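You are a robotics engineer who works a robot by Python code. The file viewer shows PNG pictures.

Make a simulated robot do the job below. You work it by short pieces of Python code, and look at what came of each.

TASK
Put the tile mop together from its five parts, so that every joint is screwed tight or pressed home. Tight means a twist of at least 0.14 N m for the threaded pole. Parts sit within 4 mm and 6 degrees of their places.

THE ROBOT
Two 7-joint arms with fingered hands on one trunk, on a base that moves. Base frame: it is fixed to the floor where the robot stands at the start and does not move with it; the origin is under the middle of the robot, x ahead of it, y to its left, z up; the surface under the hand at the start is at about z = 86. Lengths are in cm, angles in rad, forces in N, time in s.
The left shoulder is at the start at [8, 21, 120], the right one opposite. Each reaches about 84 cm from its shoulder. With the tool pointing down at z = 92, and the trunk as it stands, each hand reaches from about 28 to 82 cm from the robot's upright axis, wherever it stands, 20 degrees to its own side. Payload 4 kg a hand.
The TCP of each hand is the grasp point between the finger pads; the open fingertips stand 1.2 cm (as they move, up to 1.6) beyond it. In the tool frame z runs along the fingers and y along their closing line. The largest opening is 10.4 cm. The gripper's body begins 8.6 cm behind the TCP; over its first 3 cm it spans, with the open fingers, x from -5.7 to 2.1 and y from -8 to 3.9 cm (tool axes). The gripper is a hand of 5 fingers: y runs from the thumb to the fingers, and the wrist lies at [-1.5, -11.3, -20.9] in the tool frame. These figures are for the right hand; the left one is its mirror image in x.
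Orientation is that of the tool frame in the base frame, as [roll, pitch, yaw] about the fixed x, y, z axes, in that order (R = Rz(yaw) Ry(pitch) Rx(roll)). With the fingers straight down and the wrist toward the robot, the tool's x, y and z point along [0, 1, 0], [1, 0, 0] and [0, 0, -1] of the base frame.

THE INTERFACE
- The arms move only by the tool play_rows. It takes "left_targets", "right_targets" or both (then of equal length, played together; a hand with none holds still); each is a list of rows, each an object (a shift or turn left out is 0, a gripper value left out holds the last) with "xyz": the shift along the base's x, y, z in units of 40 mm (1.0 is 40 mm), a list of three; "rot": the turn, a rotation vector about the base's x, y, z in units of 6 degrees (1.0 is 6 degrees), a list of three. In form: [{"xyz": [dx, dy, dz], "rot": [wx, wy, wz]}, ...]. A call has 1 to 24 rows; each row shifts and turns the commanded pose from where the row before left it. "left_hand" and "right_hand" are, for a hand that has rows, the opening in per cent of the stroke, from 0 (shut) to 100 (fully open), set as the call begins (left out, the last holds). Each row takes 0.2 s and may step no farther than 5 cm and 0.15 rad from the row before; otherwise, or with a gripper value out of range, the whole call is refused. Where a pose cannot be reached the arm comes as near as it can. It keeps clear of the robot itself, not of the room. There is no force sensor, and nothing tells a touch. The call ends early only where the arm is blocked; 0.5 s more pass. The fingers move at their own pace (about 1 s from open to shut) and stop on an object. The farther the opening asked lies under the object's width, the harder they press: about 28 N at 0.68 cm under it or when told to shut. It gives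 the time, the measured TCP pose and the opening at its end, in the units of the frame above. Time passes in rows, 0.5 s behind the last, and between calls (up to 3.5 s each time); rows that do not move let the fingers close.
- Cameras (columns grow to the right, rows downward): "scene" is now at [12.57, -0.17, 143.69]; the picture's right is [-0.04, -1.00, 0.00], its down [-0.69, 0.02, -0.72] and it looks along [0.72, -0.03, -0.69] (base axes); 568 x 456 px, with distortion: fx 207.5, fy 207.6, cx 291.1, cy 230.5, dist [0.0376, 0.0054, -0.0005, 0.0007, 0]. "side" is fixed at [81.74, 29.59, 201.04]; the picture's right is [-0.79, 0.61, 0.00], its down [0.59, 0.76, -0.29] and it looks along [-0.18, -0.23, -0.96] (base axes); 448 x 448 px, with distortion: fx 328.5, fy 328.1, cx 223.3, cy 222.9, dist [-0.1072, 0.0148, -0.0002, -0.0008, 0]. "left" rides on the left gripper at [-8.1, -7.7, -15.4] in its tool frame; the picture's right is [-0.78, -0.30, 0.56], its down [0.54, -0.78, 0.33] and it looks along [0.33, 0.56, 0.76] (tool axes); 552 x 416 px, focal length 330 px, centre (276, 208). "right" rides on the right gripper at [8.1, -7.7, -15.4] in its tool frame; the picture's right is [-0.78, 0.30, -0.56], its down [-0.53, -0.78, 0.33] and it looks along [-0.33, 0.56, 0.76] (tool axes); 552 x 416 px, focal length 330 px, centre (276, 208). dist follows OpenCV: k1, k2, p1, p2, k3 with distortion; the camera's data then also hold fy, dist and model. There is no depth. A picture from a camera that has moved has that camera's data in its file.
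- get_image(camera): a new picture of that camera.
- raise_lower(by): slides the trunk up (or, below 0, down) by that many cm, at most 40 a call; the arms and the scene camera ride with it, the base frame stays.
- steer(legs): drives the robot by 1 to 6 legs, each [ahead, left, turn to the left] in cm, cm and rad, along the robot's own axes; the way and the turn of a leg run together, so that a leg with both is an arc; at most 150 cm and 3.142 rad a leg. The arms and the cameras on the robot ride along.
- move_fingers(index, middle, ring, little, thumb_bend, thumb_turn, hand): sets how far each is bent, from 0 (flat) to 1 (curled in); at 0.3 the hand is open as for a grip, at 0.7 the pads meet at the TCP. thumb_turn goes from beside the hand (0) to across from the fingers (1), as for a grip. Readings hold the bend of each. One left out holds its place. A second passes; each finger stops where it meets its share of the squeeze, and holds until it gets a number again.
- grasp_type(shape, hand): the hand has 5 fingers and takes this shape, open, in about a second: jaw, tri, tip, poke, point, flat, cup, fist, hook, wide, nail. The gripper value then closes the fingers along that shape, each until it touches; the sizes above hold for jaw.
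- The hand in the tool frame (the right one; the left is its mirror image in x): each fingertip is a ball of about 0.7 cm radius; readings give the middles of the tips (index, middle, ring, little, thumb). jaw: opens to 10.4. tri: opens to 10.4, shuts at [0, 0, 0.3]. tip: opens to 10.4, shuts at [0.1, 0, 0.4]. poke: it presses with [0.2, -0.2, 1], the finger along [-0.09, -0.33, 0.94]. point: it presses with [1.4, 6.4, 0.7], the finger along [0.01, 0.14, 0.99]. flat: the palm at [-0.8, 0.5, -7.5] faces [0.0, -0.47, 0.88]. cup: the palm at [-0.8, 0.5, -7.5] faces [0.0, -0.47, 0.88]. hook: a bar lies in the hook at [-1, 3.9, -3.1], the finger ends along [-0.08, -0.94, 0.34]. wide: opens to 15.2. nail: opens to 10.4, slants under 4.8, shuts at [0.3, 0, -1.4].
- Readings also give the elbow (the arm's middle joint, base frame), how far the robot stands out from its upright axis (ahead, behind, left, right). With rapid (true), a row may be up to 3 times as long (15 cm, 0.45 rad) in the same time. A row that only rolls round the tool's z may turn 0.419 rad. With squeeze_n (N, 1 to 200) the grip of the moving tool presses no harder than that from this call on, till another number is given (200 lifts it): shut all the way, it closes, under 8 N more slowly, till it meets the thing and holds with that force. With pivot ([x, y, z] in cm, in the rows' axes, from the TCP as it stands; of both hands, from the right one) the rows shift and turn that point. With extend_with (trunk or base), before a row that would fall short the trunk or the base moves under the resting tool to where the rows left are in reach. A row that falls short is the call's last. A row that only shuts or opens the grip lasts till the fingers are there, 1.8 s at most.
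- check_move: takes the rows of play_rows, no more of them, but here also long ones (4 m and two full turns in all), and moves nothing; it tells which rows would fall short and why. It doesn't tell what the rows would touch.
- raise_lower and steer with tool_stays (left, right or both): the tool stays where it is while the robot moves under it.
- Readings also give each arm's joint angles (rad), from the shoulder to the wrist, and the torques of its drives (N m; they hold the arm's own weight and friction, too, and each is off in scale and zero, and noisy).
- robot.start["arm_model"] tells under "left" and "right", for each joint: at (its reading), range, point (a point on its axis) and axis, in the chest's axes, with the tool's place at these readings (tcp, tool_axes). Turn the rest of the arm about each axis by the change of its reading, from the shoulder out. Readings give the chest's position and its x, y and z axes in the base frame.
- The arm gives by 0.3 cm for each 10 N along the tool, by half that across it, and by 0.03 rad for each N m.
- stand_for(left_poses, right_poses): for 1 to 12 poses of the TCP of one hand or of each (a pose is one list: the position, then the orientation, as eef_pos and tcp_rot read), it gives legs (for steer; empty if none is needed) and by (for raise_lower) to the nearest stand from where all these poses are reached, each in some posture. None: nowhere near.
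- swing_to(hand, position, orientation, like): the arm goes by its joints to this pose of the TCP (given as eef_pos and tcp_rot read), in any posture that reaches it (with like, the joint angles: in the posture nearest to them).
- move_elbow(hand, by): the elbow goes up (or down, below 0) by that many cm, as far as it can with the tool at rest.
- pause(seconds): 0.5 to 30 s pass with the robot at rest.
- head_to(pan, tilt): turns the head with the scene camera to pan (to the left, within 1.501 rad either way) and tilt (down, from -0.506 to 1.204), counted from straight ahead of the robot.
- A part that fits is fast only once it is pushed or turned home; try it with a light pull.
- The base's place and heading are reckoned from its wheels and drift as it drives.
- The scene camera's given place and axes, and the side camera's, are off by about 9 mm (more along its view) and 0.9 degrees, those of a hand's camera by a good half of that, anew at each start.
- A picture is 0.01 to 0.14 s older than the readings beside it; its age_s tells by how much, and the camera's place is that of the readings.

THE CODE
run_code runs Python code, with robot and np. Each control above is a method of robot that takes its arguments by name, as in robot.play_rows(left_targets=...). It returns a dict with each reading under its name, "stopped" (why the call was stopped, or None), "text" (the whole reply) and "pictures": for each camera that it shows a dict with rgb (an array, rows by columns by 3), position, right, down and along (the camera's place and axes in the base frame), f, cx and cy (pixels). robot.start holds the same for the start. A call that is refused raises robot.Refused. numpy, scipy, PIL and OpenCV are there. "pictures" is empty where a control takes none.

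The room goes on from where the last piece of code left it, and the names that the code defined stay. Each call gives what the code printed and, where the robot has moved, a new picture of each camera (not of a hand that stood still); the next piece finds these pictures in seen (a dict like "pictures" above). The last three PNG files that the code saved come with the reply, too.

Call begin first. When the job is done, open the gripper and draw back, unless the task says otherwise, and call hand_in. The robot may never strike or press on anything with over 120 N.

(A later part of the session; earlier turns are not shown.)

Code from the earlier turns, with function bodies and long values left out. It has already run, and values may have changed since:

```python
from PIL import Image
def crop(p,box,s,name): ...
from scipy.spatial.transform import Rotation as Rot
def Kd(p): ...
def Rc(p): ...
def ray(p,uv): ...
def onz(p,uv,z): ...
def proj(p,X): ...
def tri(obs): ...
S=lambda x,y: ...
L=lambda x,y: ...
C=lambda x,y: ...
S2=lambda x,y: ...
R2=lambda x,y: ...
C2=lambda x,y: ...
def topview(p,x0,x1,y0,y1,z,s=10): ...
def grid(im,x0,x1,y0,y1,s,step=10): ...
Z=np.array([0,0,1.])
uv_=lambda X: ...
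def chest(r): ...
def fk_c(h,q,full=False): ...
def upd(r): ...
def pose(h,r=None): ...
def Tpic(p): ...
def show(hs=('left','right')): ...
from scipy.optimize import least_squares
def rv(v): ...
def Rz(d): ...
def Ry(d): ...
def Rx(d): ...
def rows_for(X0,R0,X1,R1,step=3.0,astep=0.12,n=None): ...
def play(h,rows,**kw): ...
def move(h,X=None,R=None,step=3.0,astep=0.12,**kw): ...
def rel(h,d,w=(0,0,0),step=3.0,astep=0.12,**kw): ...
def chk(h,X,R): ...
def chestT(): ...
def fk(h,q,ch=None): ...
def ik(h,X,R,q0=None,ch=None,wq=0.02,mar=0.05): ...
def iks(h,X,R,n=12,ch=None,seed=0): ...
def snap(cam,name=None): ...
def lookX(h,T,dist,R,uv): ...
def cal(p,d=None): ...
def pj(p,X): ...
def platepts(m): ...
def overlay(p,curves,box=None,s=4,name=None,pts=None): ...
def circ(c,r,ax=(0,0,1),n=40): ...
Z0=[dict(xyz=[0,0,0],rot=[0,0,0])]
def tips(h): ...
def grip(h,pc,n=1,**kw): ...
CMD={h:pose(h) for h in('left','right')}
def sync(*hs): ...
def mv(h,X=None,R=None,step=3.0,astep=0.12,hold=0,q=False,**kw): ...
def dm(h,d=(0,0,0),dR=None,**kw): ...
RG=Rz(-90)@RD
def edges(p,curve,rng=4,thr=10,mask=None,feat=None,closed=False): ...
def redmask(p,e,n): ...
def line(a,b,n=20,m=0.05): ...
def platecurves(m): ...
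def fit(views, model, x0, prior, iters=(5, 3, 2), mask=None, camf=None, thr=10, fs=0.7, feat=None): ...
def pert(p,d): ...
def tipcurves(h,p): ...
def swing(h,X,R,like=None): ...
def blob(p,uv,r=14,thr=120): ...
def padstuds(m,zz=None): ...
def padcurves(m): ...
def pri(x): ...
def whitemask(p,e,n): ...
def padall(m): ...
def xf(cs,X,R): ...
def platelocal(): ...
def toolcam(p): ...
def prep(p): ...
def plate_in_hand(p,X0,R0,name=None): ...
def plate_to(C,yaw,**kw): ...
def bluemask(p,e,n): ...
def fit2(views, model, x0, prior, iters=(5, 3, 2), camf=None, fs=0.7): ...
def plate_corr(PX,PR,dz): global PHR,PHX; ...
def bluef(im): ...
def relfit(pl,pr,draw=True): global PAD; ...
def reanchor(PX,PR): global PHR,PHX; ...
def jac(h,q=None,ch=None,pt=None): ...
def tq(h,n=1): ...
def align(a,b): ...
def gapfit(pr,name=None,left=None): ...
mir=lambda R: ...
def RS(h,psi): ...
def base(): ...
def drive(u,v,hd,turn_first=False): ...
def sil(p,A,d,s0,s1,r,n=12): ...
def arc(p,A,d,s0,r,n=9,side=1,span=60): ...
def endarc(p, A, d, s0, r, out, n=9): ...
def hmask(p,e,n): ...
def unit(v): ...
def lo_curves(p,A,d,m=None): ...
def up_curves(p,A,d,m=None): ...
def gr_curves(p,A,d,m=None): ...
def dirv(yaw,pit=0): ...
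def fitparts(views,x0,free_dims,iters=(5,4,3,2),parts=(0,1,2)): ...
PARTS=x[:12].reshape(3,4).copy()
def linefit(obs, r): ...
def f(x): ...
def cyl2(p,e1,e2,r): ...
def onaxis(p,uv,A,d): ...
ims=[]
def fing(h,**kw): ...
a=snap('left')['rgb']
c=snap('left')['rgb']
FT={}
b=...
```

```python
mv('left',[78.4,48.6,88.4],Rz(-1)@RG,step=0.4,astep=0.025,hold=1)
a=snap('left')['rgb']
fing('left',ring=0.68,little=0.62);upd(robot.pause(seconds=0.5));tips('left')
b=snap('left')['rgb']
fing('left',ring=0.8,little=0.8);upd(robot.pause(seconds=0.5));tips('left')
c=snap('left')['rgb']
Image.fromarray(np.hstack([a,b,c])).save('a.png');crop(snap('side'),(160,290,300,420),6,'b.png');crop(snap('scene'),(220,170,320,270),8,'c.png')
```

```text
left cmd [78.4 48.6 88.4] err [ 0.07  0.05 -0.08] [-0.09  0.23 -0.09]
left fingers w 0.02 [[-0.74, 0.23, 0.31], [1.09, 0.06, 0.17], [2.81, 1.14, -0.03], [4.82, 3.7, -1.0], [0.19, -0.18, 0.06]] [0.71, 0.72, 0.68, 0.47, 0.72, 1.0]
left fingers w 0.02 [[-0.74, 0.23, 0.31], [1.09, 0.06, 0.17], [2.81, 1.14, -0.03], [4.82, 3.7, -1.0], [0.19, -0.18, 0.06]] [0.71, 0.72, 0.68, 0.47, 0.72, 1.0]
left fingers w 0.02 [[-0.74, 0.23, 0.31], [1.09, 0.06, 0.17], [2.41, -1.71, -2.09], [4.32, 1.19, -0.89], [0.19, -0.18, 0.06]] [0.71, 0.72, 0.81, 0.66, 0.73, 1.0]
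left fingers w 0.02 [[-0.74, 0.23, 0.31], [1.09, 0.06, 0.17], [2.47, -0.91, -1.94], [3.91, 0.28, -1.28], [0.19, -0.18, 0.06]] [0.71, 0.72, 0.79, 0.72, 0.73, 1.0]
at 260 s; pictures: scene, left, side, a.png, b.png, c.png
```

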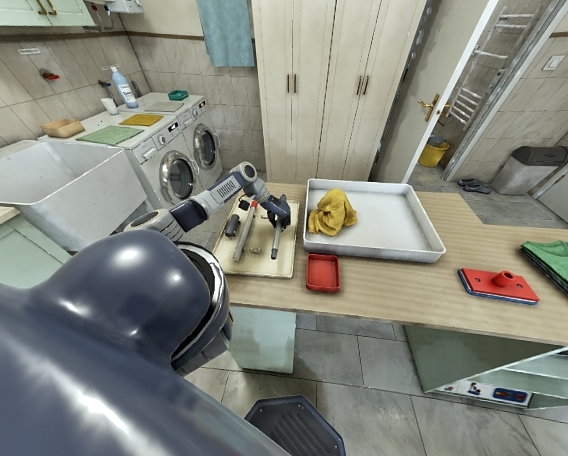

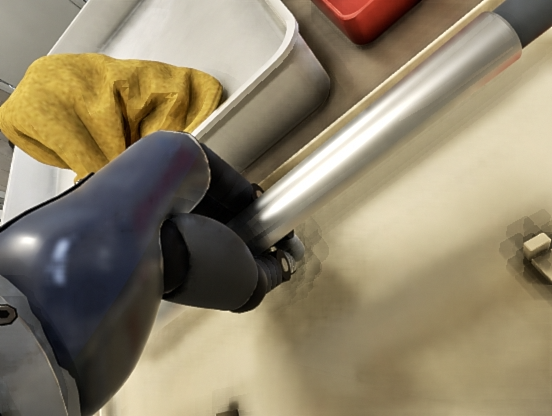

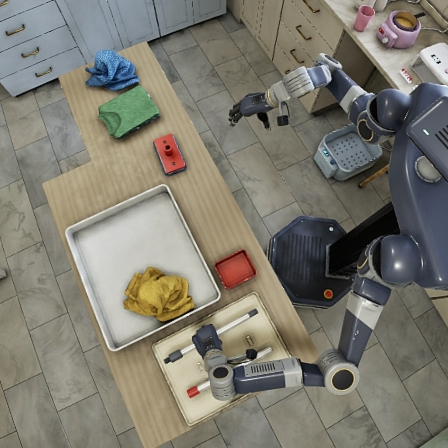

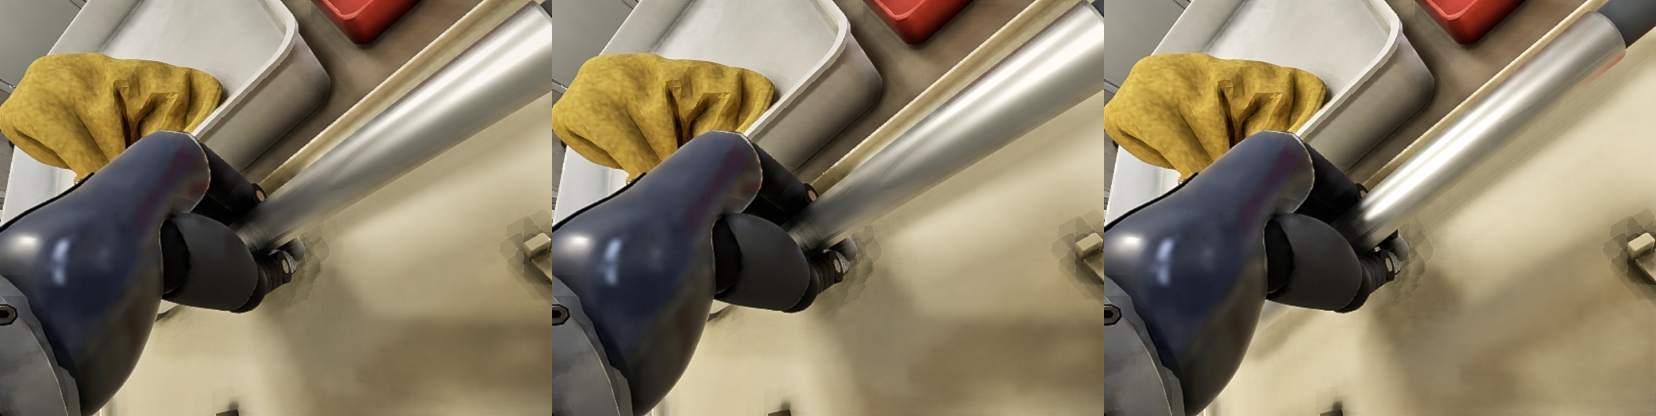

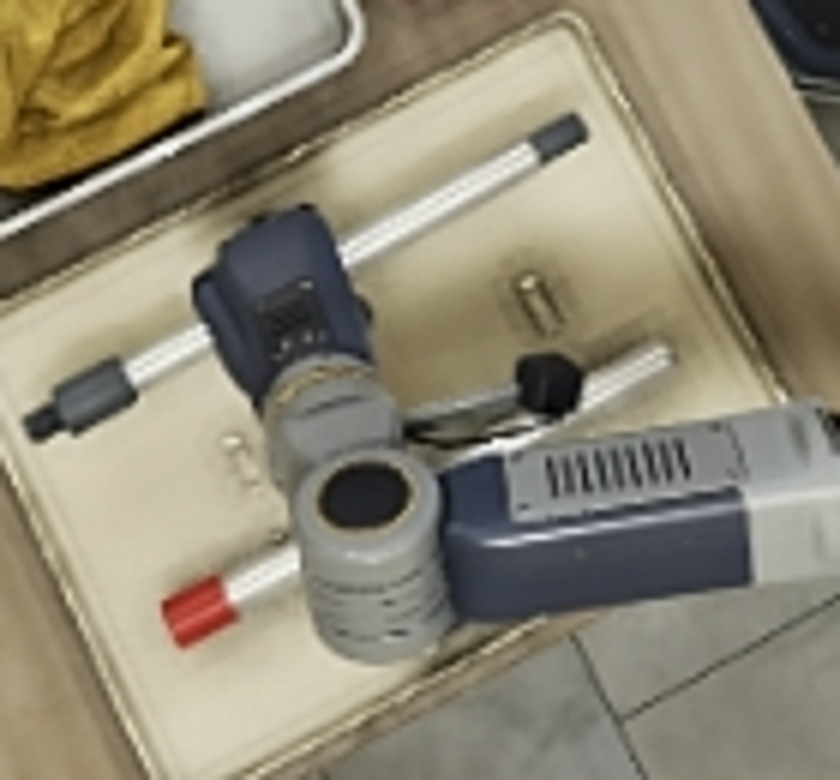

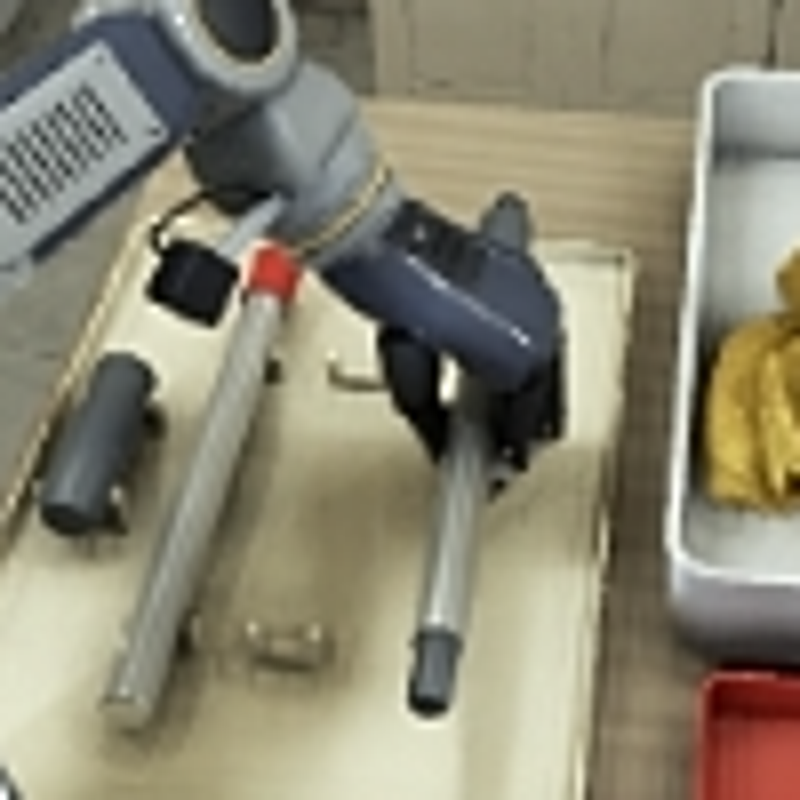

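```python
def fing(h,wait=0.6,**kw):
    upd(robot.move_fingers(hand=h,**kw))
    if wait: upd(robot.pause(seconds=wait))
    tips(h)
ims=[]
fing('left',thumb_bend=0.63);fing('left',index=0.78,middle=0.78);ims.append(snap('left')['rgb'])
fing('left',thumb_bend=0.54);fing('left',index=0.84,middle=0.84,ring=0.84,little=0.82);ims.append(snap('left')['rgb'])
fing('left',thumb_bend=0.45);fing('left',index=1,middle=1,ring=1,little=1,wait=1.5);ims.append(snap('left')['rgb'])
Image.fromarray(np.hstack(ims)).save('a.png');crop(snap('side'),(160,290,300,420),6,'b.png');crop(snap('scene'),(220,170,320,270),8,'c.png')
```

```text
left fingers w 0.59 [[-0.74, 0.23, 0.31], [1.09, 0.06, 0.17], [2.52, -1.13, -1.95], [3.53, -1.03, -2.84], [0.22, -1.68, 0.36]] [0.71, 0.72, 0.8, 0.81, 0.63, 1.0]
left fingers w 0.13 [[-0.52, -0.89, -0.96], [1.06, -0.67, -1.11], [2.52, -1.13, -1.95], [3.53, -0.82, -2.65], [0.22, -1.68, 0.36]] [0.78, 0.78, 0.8, 0.8, 0.63, 1.0]
left fingers w 0.97 [[-0.52, -0.89, -0.96], [1.06, -0.67, -1.11], [2.52, -1.13, -1.95], [3.53, -0.82, -2.65], [0.44, -2.77, 0.32]] [0.78, 0.78, 0.8, 0.8, 0.58, 1.0]
left fingers w 0.8 [[-0.48, -1.48, -2.21], [0.94, -1.28, -2.44], [2.36, -1.5, -2.88], [3.52, -1.07, -3.26], [0.74, -1.66, -0.22]] [0.83, 0.84, 0.84, 0.82, 0.56, 1.0]
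left fingers w 2.38 [[-0.59, -1.46, -2.62], [0.94, -1.28, -2.44], [2.36, -1.5, -2.88], [3.52, -1.07, -3.26], [0.64, -3.91, 0.35]] [0.85, 0.84, 0.84, 0.82, 0.4, 1.0]
left fingers w 3.57 [[-0.16, -1.57, -4.13], [1.04, -0.93, -5.48], [2.34, -1.22, -6.07], [3.47, -1.28, -6.32], [0.64, -3.91, 0.35]] [0.91, 0.98, 0.98, 0.97, 0.4, 1.0]
at 279 s; pictures: scene, left, side, a.png, b.png, c.png
```

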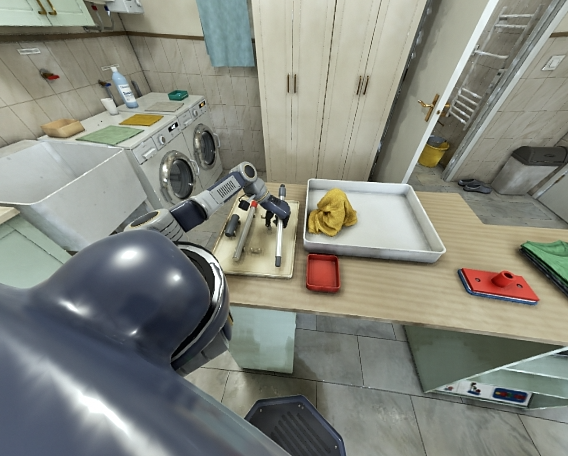

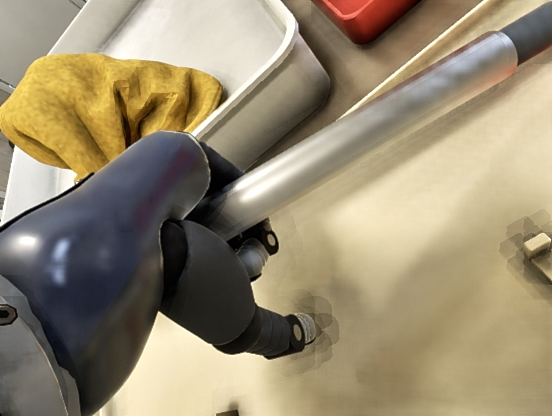

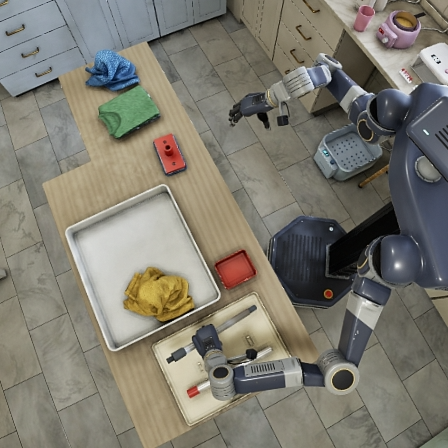

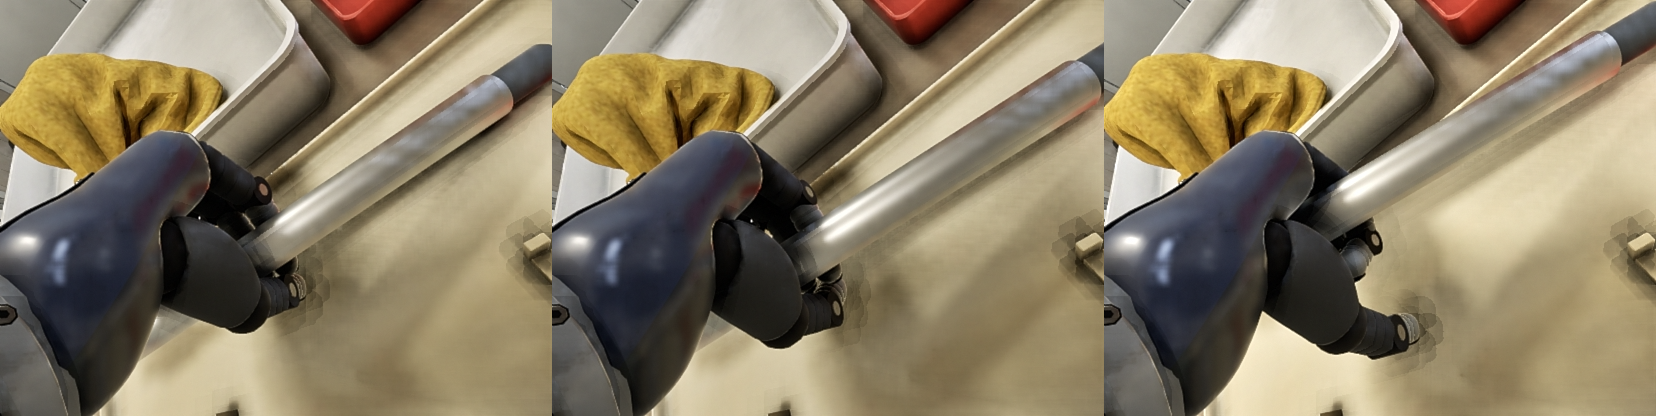

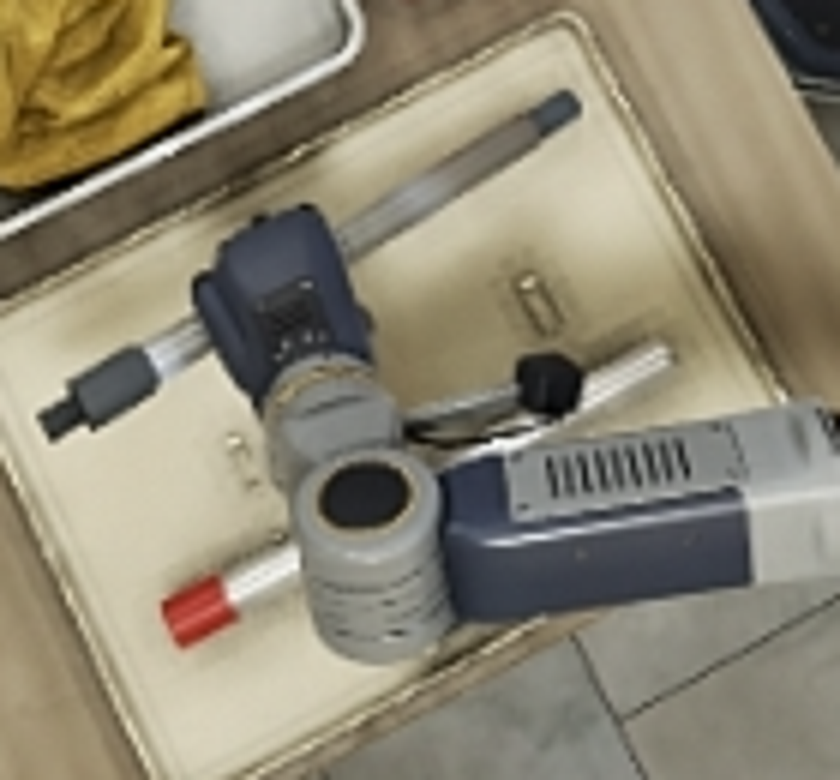

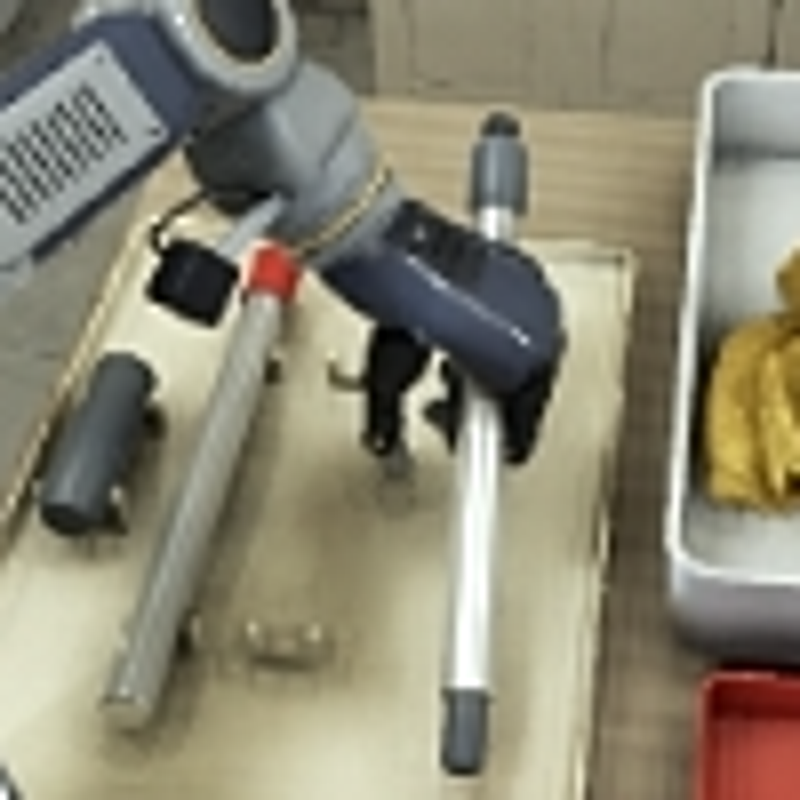

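```python
ims=[]
dm('left',[0,0,4],step=0.7,hold=1);ims.append(snap('left')['rgb'])
fing('left',index=1,middle=1,ring=1,little=1,wait=1.5);ims.append(snap('left')['rgb'])
dm('left',[0,0,5],step=1);dm('left',[0,0,0],Ry(20),astep=0.04,hold=3);tips('left');ims.append(snap('left')['rgb'])
Image.fromarray(np.hstack(ims)).save('a.png');crop(snap('side'),(160,290,300,420),6,'b.png');crop(snap('scene'),(220,150,320,270),7,'c.png');show(['left'])
```

```text
left cmd [78.4 48.6 92.4] err [-0.01  0.02  0.01] [-0.09  0.12 -0.09]
left fingers w 4.13 [[-0.59, -1.3, -4.48], [1.01, -0.95, -5.4], [2.34, -1.22, -6.07], [3.47, -1.28, -6.32], [1.18, -3.74, 0.23]] [0.93, 0.98, 0.99, 0.97, 0.41, 1.0]
left cmd [78.4 48.6 97.4] err [ 0.16  0.   -0.03] [-0.09  0.12 -0.09]
left cmd [78.4 48.6 97.4] err [ 0.07 -0.02  0.05] [-0.12 -0.06  0.02]
left fingers w 4.13 [[-0.59, -1.3, -4.48], [1.01, -0.95, -5.4], [2.34, -1.22, -6.07], [3.47, -1.28, -6.32], [1.18, -3.74, 0.23]] [0.93, 0.98, 0.99, 0.97, 0.41, 1.0]
left pos [78.47 48.58 97.45] x [ 0.94 -0.02 -0.34] y [-0.02 -1.    0.01] z [-0.34 -0.   -0.94] w 4.13 
   q [0.995, 1.442, -1.326, 0.56, 2.002, -1.791, -1.258] tq [0.26, 16.76, 2.87, 0.9, 1.0, -0.27, -0.04] elb [ 57.31  65.67 115.53] bend [0.93, 0.98, 0.99, 0.97, 0.41, 1.0]
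t 289.9 chest [ 13.12  38.41 119.96] hd -0.577
at 292 s; pictures: scene, left, side, a.png, b.png, c.png
```

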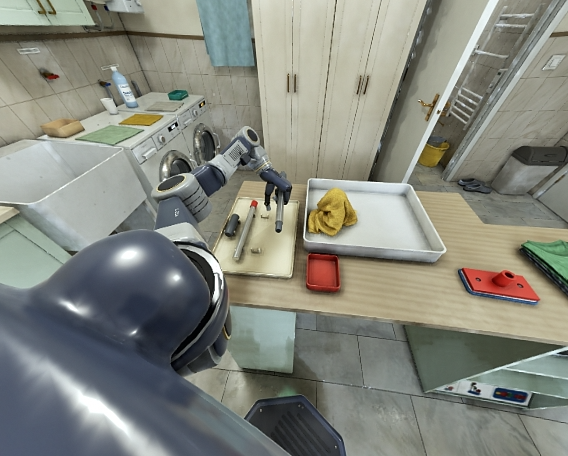

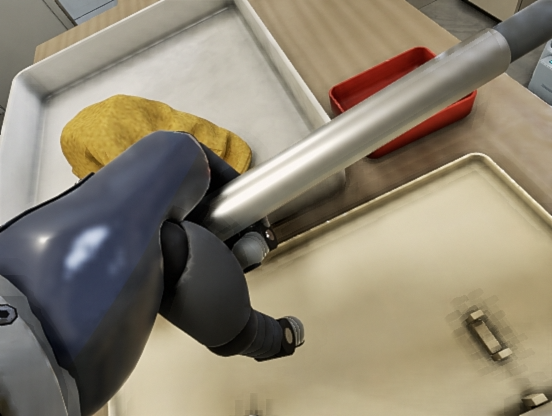

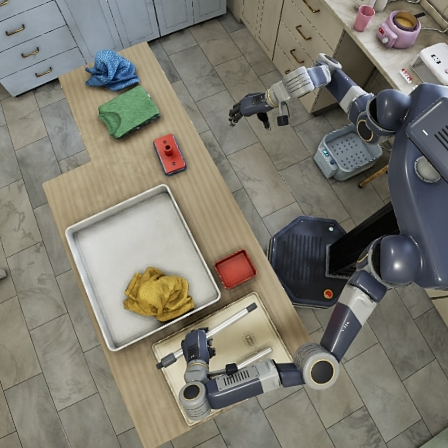

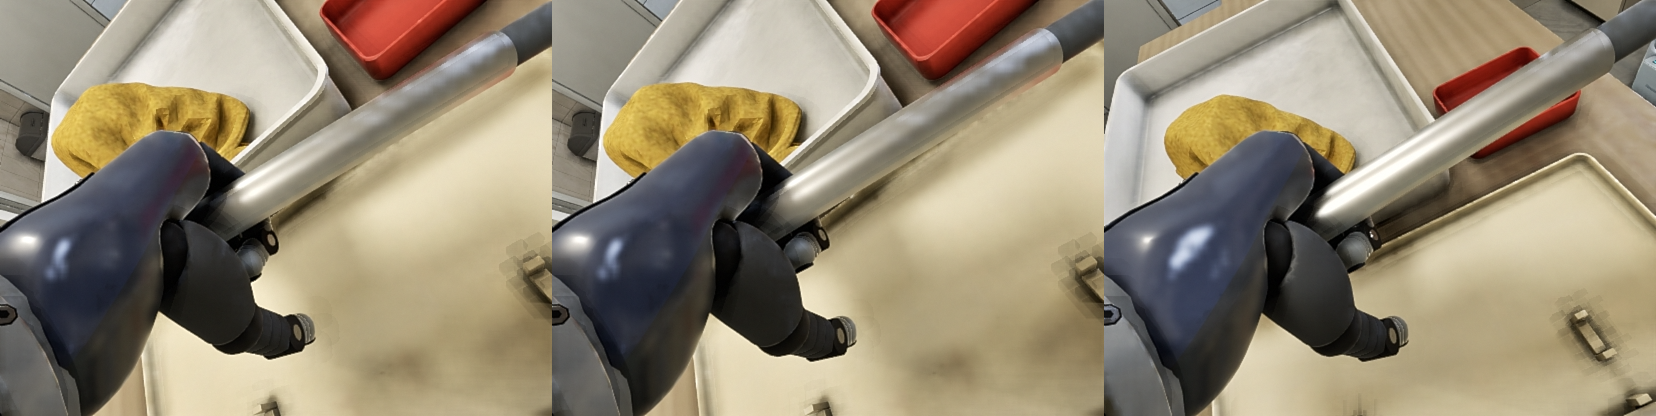

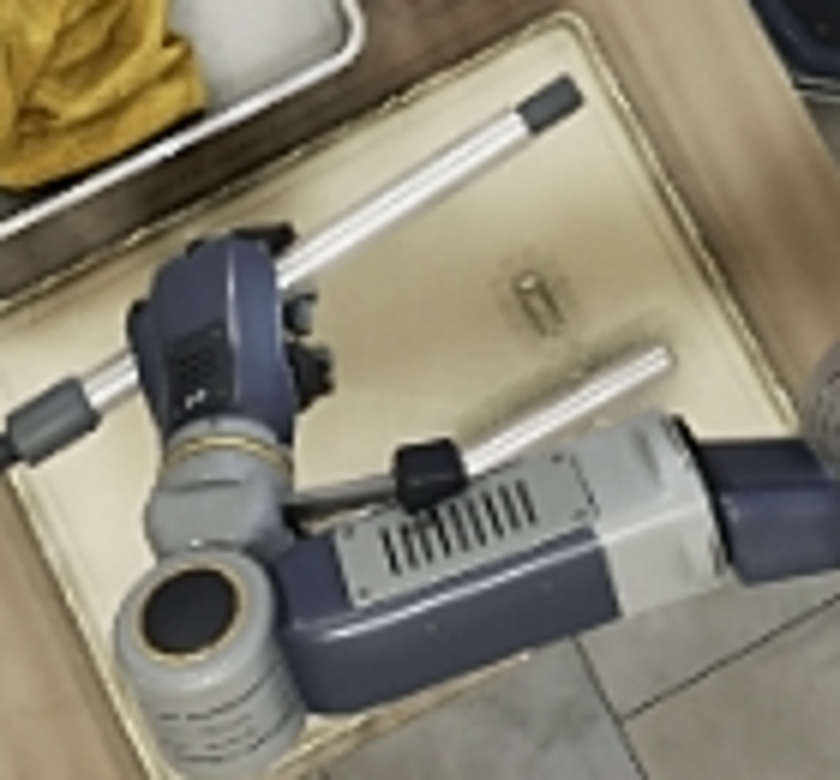

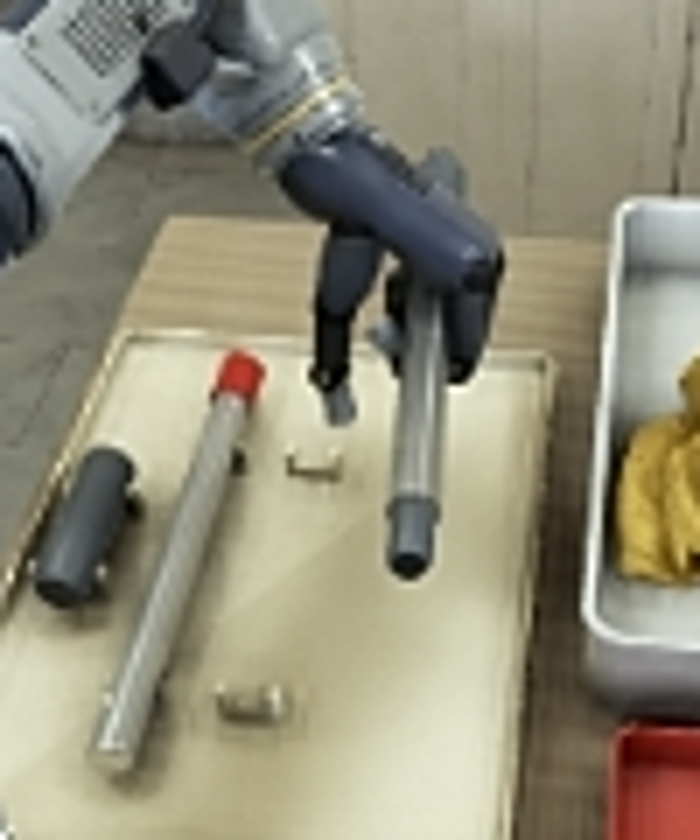

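```python
pl=prep(snap('left'));q=toolcam(pl)
Ah,dh=cyl2(q,[(232,182),(350,112),(492,28)],[(235,233),(380,148),(511,66)],1.1)
if dh[0]>0: dh=-dh
Ah=onaxis(q,(505,45),Ah,dh)-30.1*dh
print(Ah,dh)
def axpar(A,d):
    e1=unit(np.cross(d,[0,1,0.3]));e2=np.cross(d,e1)
    return lambda x,piv=15:((A+piv*d+x[:3])-piv*unit(d+x[3]*e1+x[4]*e2),unit(d+x[3]*e1+x[4]*e2))
ap=axpar(Ah,dh)
def mod(x,i):
    A,d=ap(x);return [(c,None,None,6) for c in sil(q,A,d,18.5,30,1.1,25)+sil(q,A,d,30.5,32,.89,5)+[arc(q,A,d,30.1,1.1)]]
x,s,E=fit2([q],mod,np.zeros(5),lambda x:x/np.array([1,1,1,.2,.2]),iters=(4,3,2))
Ah,dh=ap(x);print(Ah,dh,[Ah+s_*dh for s_ in(13,15,17)])
overlay(q,[c[0] for c in mod(x,0)],(180,0,552,280),3,'a.png',E[0][0][E[0][2]]);
Xh,Rh=pose('left');ps=snap('scene');print(pj(ps,[Xh+Rh@Ah,Xh+Rh@(Ah+33.2*dh)]),220+440/7,150+155/7,220+408/7,150+565/7)
```

```text
[12.18 -1.37 -9.96] [-0.92  0.17  0.36]
[11.82 -1.27 -9.67] [-0.92  0.18  0.35] [array([-0.12,  1.01, -5.06]), array([-1.96,  1.36, -4.35]), array([-3.8 ,  1.71, -3.64])]
[[281.79 173.57]
 [283.12 242.04]] 282.85714285714283 172.14285714285714 278.2857142857143 230.71428571428572
at 295 s; pictures: a.png
```

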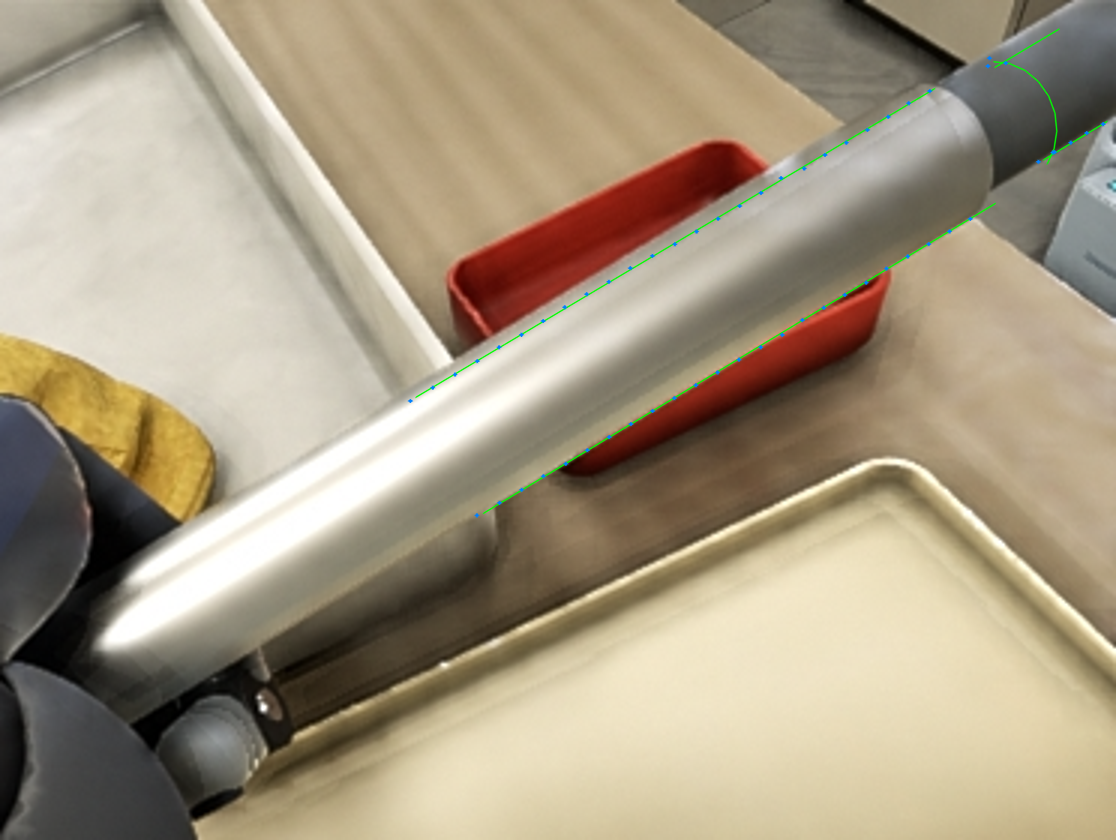

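```python
pd_=snap('side')
Au=PARTS[1,:3];du=dirv(PARTS[1,3])
offs=np.array([220+115/7,150+755/7])-pj(ps,Au+30.2*du)[0],np.array([220+243/7,150+365/7])-pj(ps,Au)[0]
offd=np.array([160+668/6,290+357/6])-pj(pd_,Au+30.2*du)[0],np.array([160+170/6,290+625/6])-pj(pd_,Au)[0]
print(offs,offd);os_=np.mean(offs,0);od=np.mean(offd,0)
ctr=np.array([(233,207),(365,130),(501,47)],float)
def f(x):
    A,d=ap(x);W=lambda s_:Xh+Rh@(A+s_*d)
    r=[pj(ps,W(0))[0]+os_-[220+440/7,150+160/7],pj(ps,W(33.2))[0]+os_-[220+408/7,150+565/7],pj(pd_,W(33.2))[0]+od-[160+577/6,290+88/6],pj(pd_,W(1.9))[0]+od-[160+15/6,290+440/6]]
    r2=[(ray(q,u)[0]-A)@unit(np.cross(ray(q,u)[1],d))*20 for u in ctr]
    r3=(pj(q,arc(q,A,d,30.1,1.1,3))[1]-[506,42])*.5
    return np.r_[np.concatenate(r),r2,r3]
s=least_squares(f,np.zeros(5));Ah,dh=ap(s.x);print(s.fun,Ah,dh,[Ah+s_*dh for s_ in(13,15,17)])
overlay(q,sil(q,Ah,dh,16,30,1.1,25)+[arc(q,Ah,dh,30.1,1.1)],(180,0,552,280),3,'a.png');
```

```text
(array([ 0.7 , -1.09]), array([-1.27,  0.56])) (array([-5.91, -0.18]), array([-6.2 , -1.39]))
[ 1.59 -0.01  0.24  0.32 -0.64  0.74  1.1   0.9  -0.55  1.16 -0.06  0.54  0.73] [14.66 -0.61 -9.36] [-0.95  0.11  0.28] [array([ 2.26,  0.83, -5.73]), array([ 0.35,  1.05, -5.18]), array([-1.56,  1.27, -4.62])]
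at 297 s; pictures: a.png
```

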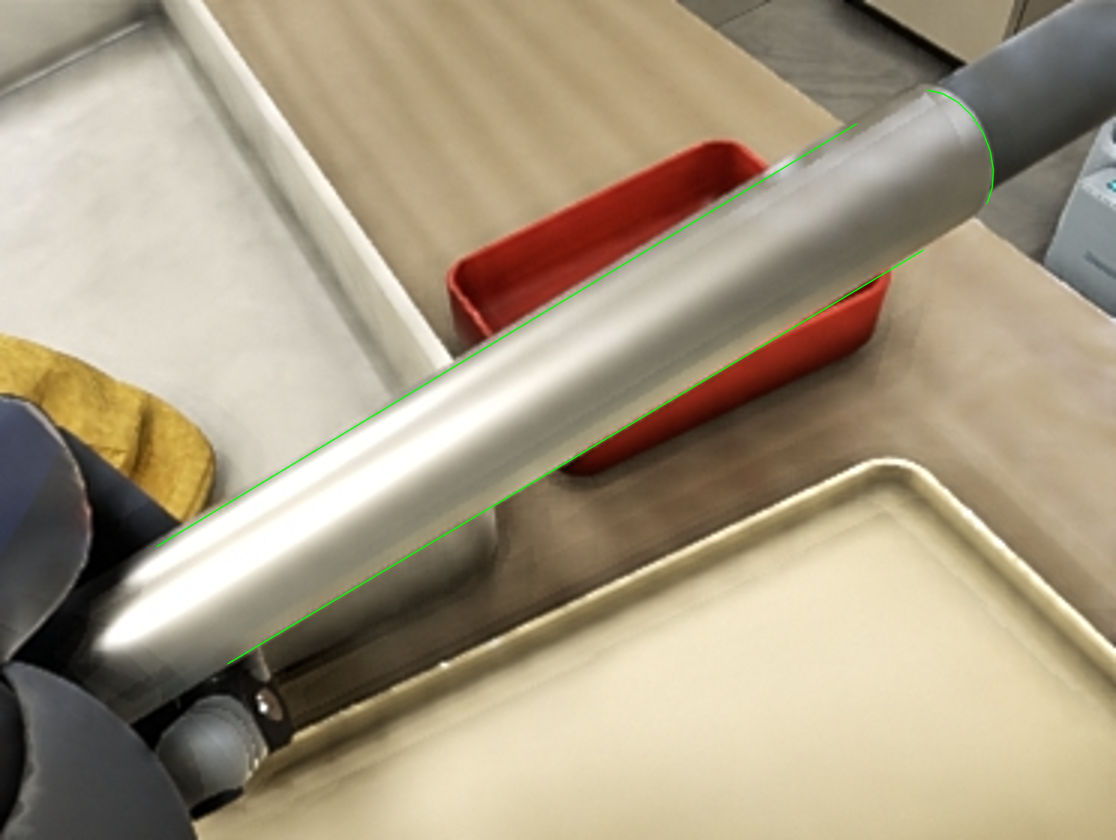

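```python
def Rv(psi,dh_=None,h='left'):
    d=dh if dh_ is None else dh_;R=RS(h,psi);return align(R@d,Z)@R
def slerp(R0,R1,t): return rv(t*Rot.from_matrix(R1@R0.T).as_rotvec())@R0
def path_rows(h,poses,step=2.5,astep=0.1):
    X0,R0=CMD[h];rows=[]
    for X,R in poses:
        rows+=rows_for(X0,R0,X,R,step,astep);X0,R0=np.array(X,float),R
    return rows
def run(h,poses,step=2.5,astep=0.1,hold=0,q=False,**kw):
    r=play(h,path_rows(h,poses,step,astep)+Z0*hold,**kw);X,R=poses[-1];CMD[h]=(np.array(X,float),R)
    X1,R1=pose(h)
    if not q or np.linalg.norm(X1-X)>0.5: print(h,'cmd',np.array(X),'err',X1-X,np.degrees(Rot.from_matrix(R1@R.T).as_rotvec()))
    if r['stopped']: sync(h)
    return r
def sim(h,poses,q=None,ch=None):
    for X,R in poses:
        q,e=ik(h,np.array(X,float),R,q,ch,wq=0.05);_,_,pts=fk(h,q,ch)
        print(np.array(X),'q',q,'e %.2f'%e,'elb',pts[3],'wr',pts[5])
    return q
X0,R0=CMD['left'];T0=X0+R0@Ah;print(T0)
R1=Rv(-70);T1=np.array([76,47.5,88.5])
poses=[]
for t in np.linspace(0,1,13)[1:]:
    R=slerp(R0,R1,t);T=T0+(T1-T0)*np.array([t,t,min(1,t*1.3)]);poses.append((T-R@Ah,R))
sim('left',poses[::2]+poses[-1:])
print(robot.check_move(left_targets=path_rows('left',poses,5,0.2))['text'])
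```

```text
[ 95.38  48.95 101.18]
[76.74 46.06 97.49] q [ 1.07  1.36 -1.28  0.67  2.08 -1.72 -1.11] e 0.00 elb [ 55.93  67.01 113.26] wr [ 85.28  60.59 114.36]
[74.62 41.69 98.4 ] q [ 1.21  1.19 -1.22  0.91  2.19 -1.53 -0.85] e 0.00 elb [ 52.17  69.42 108.18] wr [ 81.12  61.51 109.96]
[73.91 38.73 99.87] q [ 1.34  1.   -1.19  1.11  2.26 -1.31 -0.66] e 0.00 elb [ 47.72  70.05 103.09] wr [ 76.51  61.75 105.53]
[ 74.3   37.53 101.33] q [ 1.46  0.79 -1.19  1.28  2.3  -1.08 -0.53] e 0.00 elb [42.72 68.91 98.33] wr [ 71.63  61.23 101.31]
[ 75.27  38.23 102.2 ] q [ 1.6   0.56 -1.21  1.41  2.3  -0.87 -0.43] e 0.00 elb [37.41 65.82 94.24] wr [66.72 60.   97.5 ]
[ 76.26  40.71 104.41] q [ 1.8   0.35 -1.3   1.58  2.24 -0.64 -0.27] e 0.00 elb [32.56 61.65 91.66] wr [62.   58.19 96.67]
[ 76.58  42.51 105.16] q [ 1.82  0.15 -1.16  1.66  2.   -0.62 -0.07] e 0.00 elb [30.45 55.76 90.19] wr [59.78 57.13 96.64]
every row is in reach
left fingertips at the last pose, as now bent (base frame): [[81.4, 31.0, 104.4], [81.9, 31.6, 102.6], [81.8, 31.8, 101.1], [81.8, 31.7, 100.0], [79.9, 25.7, 103.7]]
at 299 s; pictures: scene, side
```

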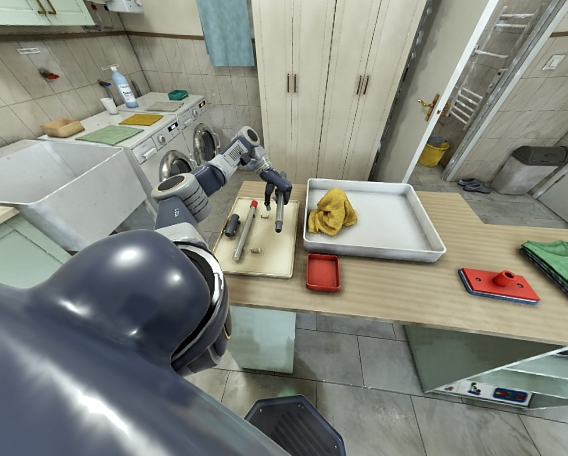

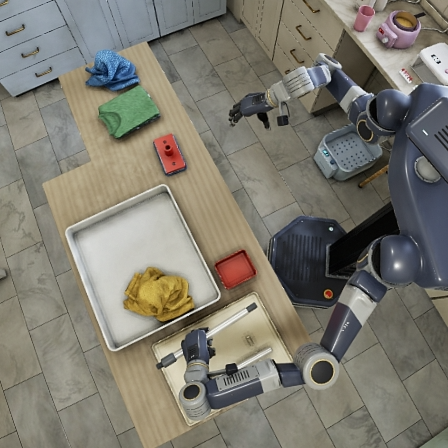

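```python
T1=np.array([77,48.5,90.5]);poses=[]
for t in np.linspace(0,1,13)[1:]:
    R=slerp(R0,R1,t);T=T0+(T1-T0)*np.array([t,t,min(1,t*1.1)]);poses.append((T-R@Ah,R))
ims=[]
for k in range(3):
    run('left',poses[4*k:4*k+4],step=1.5,astep=0.06,hold=1);show(['left']);ims.append(snap('left')['rgb'])
Image.fromarray(np.hstack(ims)).save('a.png')
```

```text
left cmd [ 74.44  40.34 100.68] err [-0.12 -0.09 -0.03] [-0.13 -0.05 -0.22]
left pos [ 74.32  40.25 100.65] x [ 0.75  0.16 -0.64] y [ 0.49 -0.78  0.38] z [-0.44 -0.6  -0.66] w 4.13 
   q [1.278, 1.121, -1.189, 1.031, 2.246, -1.435, -0.724] tq [-0.06, 13.59, 4.21, 2.52, 1.48, -0.02, -0.01] elb [ 50.65  70.46 106.4 ] bend [0.93, 0.98, 0.99, 0.97, 0.41, 1.0]
t 305.0 chest [ 13.16  38.57 120.17] hd -0.577
left cmd [ 75.41  38.31 105.03] err [ 0.01 -0.13  0.13] [-0.11  0.07  0.14]
left pos [ 75.42  38.19 105.16] x [ 0.45  0.08 -0.89] y [ 0.88 -0.23  0.42] z [-0.17 -0.97 -0.17] w 4.13 
   q [1.531, 0.749, -1.196, 1.396, 2.325, -0.939, -0.401] tq [-0.18, 9.58, 3.87, 4.59, 1.27, 0.05, -0.07] elb [41.23 69.33 97.72] bend [0.93, 0.98, 0.99, 0.97, 0.41, 1.0]
t 309.1 chest [ 12.99  38.62 120.07] hd -0.577
left cmd [ 77.58  43.51 107.16] err [ 0.04 -0.12 -0.02] [ 0.3  -0.01 -0.1 ]
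left pos [ 77.62  43.38 107.14] x [ 0.2  -0.22 -0.96] y [0.93 0.35 0.11] z [ 0.31 -0.91  0.27] w 4.13 
   q [1.682, 0.204, -1.021, 1.681, 1.955, -0.604, 0.033] tq [0.7, 5.12, 0.93, 6.01, 0.85, -0.21, 0.02] elb [31.94 57.23 90.71] bend [0.93, 0.98, 0.99, 0.97, 0.41, 1.0]
t 313.8 chest [ 12.96  38.57 120.09] hd -0.577
at 314 s; pictures: scene, left, side, a.png
```

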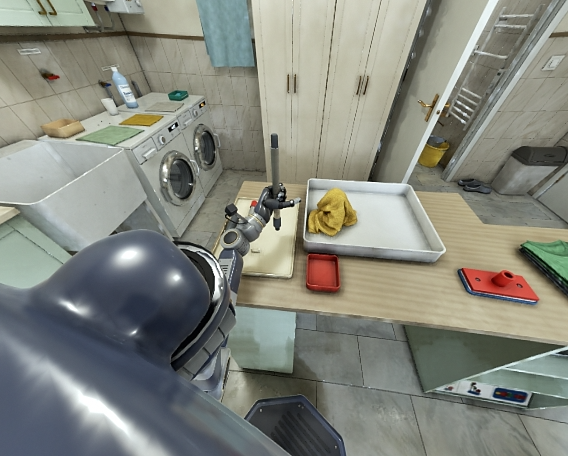

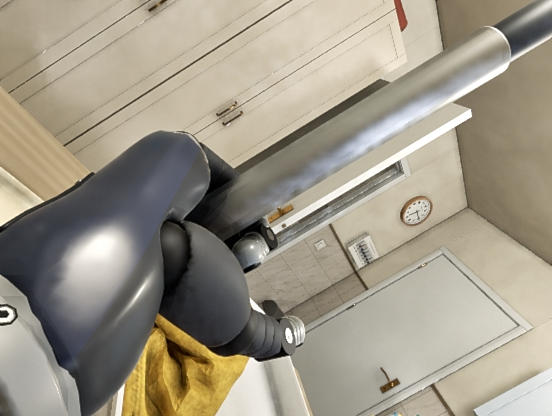

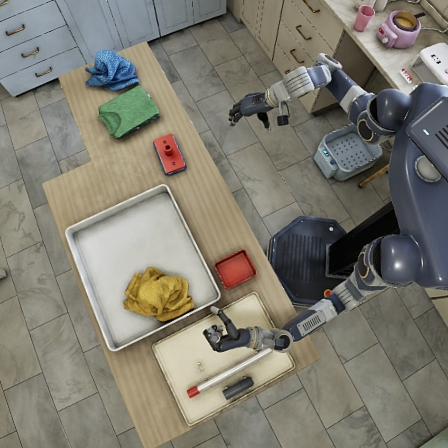

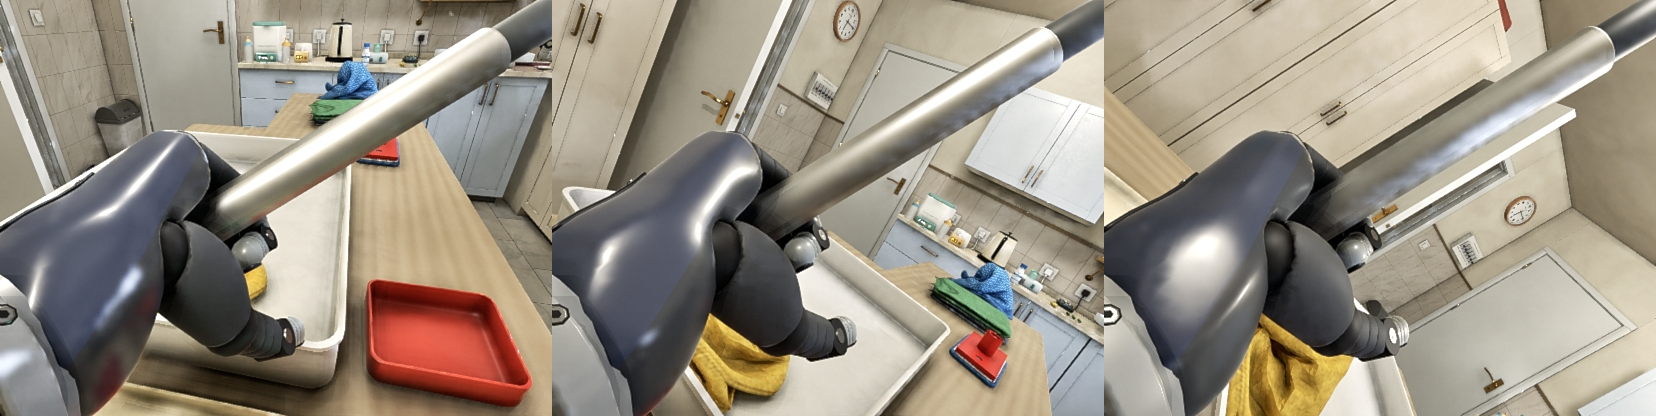

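```python
def tip_to(T,R,h='left',**kw):
    X0,R0=CMD[h];T0=X0+R0@Ah
    n=max(1,int(np.ceil(np.linalg.norm(Rot.from_matrix(R@R0.T).as_rotvec())/kw.get('astep',0.1))))
    ps=[]
    for t in np.linspace(0,1,n+1)[1:]:
        Rt=slerp(R0,R,t);ps.append((T0+(np.array(T,float)-T0)*t-Rt@Ah,Rt))
    kw['astep']=kw.get('astep',0.1)*1.01
    return run(h,ps,**kw)
tip_to([77,48.5,100],R1,step=2);tip_to([70,36,102],Rv(-75),step=2);show(['left'])
for psi in(-20,-40,-70,-100):
    w=Rv(psi)@(np.array([1.5,-11.3,-20.9])-Ah);print(psi,w,np.degrees(np.arctan2(w[1],w[0])))
for ch in[(np.array([10,-19,120.]),Rz(0)),(np.array([10,-19,128.]),Rz(0)),(np.array([8,-14,126.]),Rz(-15))]:
    print(ch[0]);sim('left',[(np.array([64.7,-19.6,91])-Rv(p_)@Ah,Rv(p_)) for p_ in(-20,-45,-70,-95,-120,-140)],[0.9,0.3,-0.9,1.9,1.5,-0.6,0.2],ch)
```

```text
left cmd [ 77.58  43.51 116.66] err [0.09 0.08 0.13] [ 0.23  0.06 -0.06]
left cmd [ 70.14  30.98 118.66] err [ 0.31 -0.16 -0.03] [0.09 0.23 0.09]
left pos [ 70.45  30.82 118.63] x [ 0.18 -0.24 -0.96] y [0.96 0.27 0.11] z [ 0.24 -0.93  0.28] w 4.13 
   q [1.257, 0.215, -0.962, 2.114, 0.82, -0.421, 1.169] tq [0.94, 5.19, 0.72, 4.91, 0.38, 1.06, -0.08] elb [34.19 56.38 90.33] bend [0.93, 0.98, 0.99, 0.97, 0.41, 1.0]
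t 320.1 chest [ 13.12  38.56 119.93] hd -0.577
-20 [-17.77  -6.19   8.15] -160.7883993154781
-40 [-18.82   0.26   8.15] 179.21160068452193
-70 [-16.17   9.63   8.15] 149.21160068452193
-100 [-9.18 16.43  8.15] 119.21160068452191
[ 10. -19. 120.]
[ 68.9  -22.36 107.66] q [-0.29  0.53 -0.73  1.3   1.65  1.28  0.03] e 0.00 elb [31.36 -0.75 93.41] wr [ 46.9  -25.84  99.14]
[ 67.34 -23.88 107.66] q [ 0.01  0.33 -0.78  1.54  1.59  0.66  0.13] e 0.00 elb [26.04  3.37 91.21] wr [ 45.93 -17.73  99.14]
[ 65.28 -24.59 107.66] q [ 0.6   0.49 -1.34  1.59  1.37  0.26  0.73] e 0.00 elb [28.02 11.3  93.44] wr [48.48 -9.97 99.14]
[ 63.12 -24.37 107.66] q [ 0.65  1.14 -1.88  1.44  1.05  0.63  1.76] e 0.00 elb [ 38.46  20.04 108.16] wr [54.07 -4.02 99.13]
[ 61.25 -23.25 107.66] q [ 0.47  1.37 -2.09  1.12  0.8   1.11  2.36] e 0.00 elb [ 43.29  16.76 114.99] wr [61.66 -0.98 99.14]
[ 60.21 -21.85 107.66] q [ 0.26  1.36 -2.16  0.72  0.68  1.54  2.65] e 0.00 elb [ 45.79  11.2  114.98] wr [68.21 -1.07 99.14]
[ 10. -19. 128.]
[ 68.9  -22.36 107.66] q [-0.3   0.5  -0.79  1.07  1.59  1.34  0.29] e 0.00 elb [ 30.72  -0.57 101.07] wr [ 46.9  -25.84  99.14]
[ 67.34 -23.88 107.66] q [ 0.1   0.31 -0.94  1.32  1.31  0.76  0.51] e 0.00 elb [25.45  4.27 99.11] wr [ 45.93 -17.73  99.14]
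[ 65.28 -24.59 107.66] q [ 0.64  0.57 -1.6   1.37  1.12  0.55  1.1 ] e 0.00 elb [ 29.57  13.11 102.83] wr [48.48 -9.97 99.13]
[ 63.12 -24.37 107.66] q [ 0.59  1.   -1.94  1.22  0.91  0.79  1.82] e 0.00 elb [ 37.98  17.61 112.45] wr [54.07 -4.02 99.13]
[ 61.25 -23.25 107.66] q [ 0.38  1.17 -2.11  0.87  0.72  1.24  2.33] e 0.00 elb [ 43.05  13.97 117.4 ] wr [61.66 -0.98 99.14]
[ 60.21 -21.85 107.66] q [ 0.12  1.14 -2.14  0.36  0.65  1.71  2.64] e 0.00 elb [ 45.04   6.77 116.61] wr [68.21 -1.07 99.14]
[  8. -14. 126.]
[ 68.9  -22.36 107.66] q [ 1.82 -0.83 -1.58  1.17  0.    0.83  0.77] e 0.09 elb [ 18.54 -17.89 105.75] wr [ 46.8  -25.78  99.2 ]
[ 67.34 -23.88 107.66] q [ 1.71 -0.46 -1.74  1.42  0.08  0.41  1.09] e 0.00 elb [17.31 -8.54 99.03] wr [ 45.93 -17.73  99.13]
[ 65.28 -24.59 107.66] q [ 1.82 -0.34 -1.71  1.5  -1.22  0.5   2.6 ] e 0.00 elb [18.77 -5.62 97.69] wr [48.48 -9.97 99.14]
[ 63.12 -24.37 107.66] q [ 1.82 -0.31 -1.59  1.53 -1.46  0.87  2.95] e 3.71 elb [18.76 -5.05 97.5 ] wr [48.8  -5.66 98.54]
[ 61.25 -23.25 107.66] q [ 1.82 -0.14 -1.66  1.48 -1.24  1.04  2.95] e 8.95 elb [18.85  0.33 96.29] wr [48.73 -2.97 96.16]
[ 60.21 -21.85 107.66] q [ 1.82 -0.02 -1.72  1.45 -1.08  1.17  2.95] e 13.62 elb [18.93  4.04 96.04] wr [48.53 -1.   94.62]
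at 320 s; pictures: scene, left, side
```

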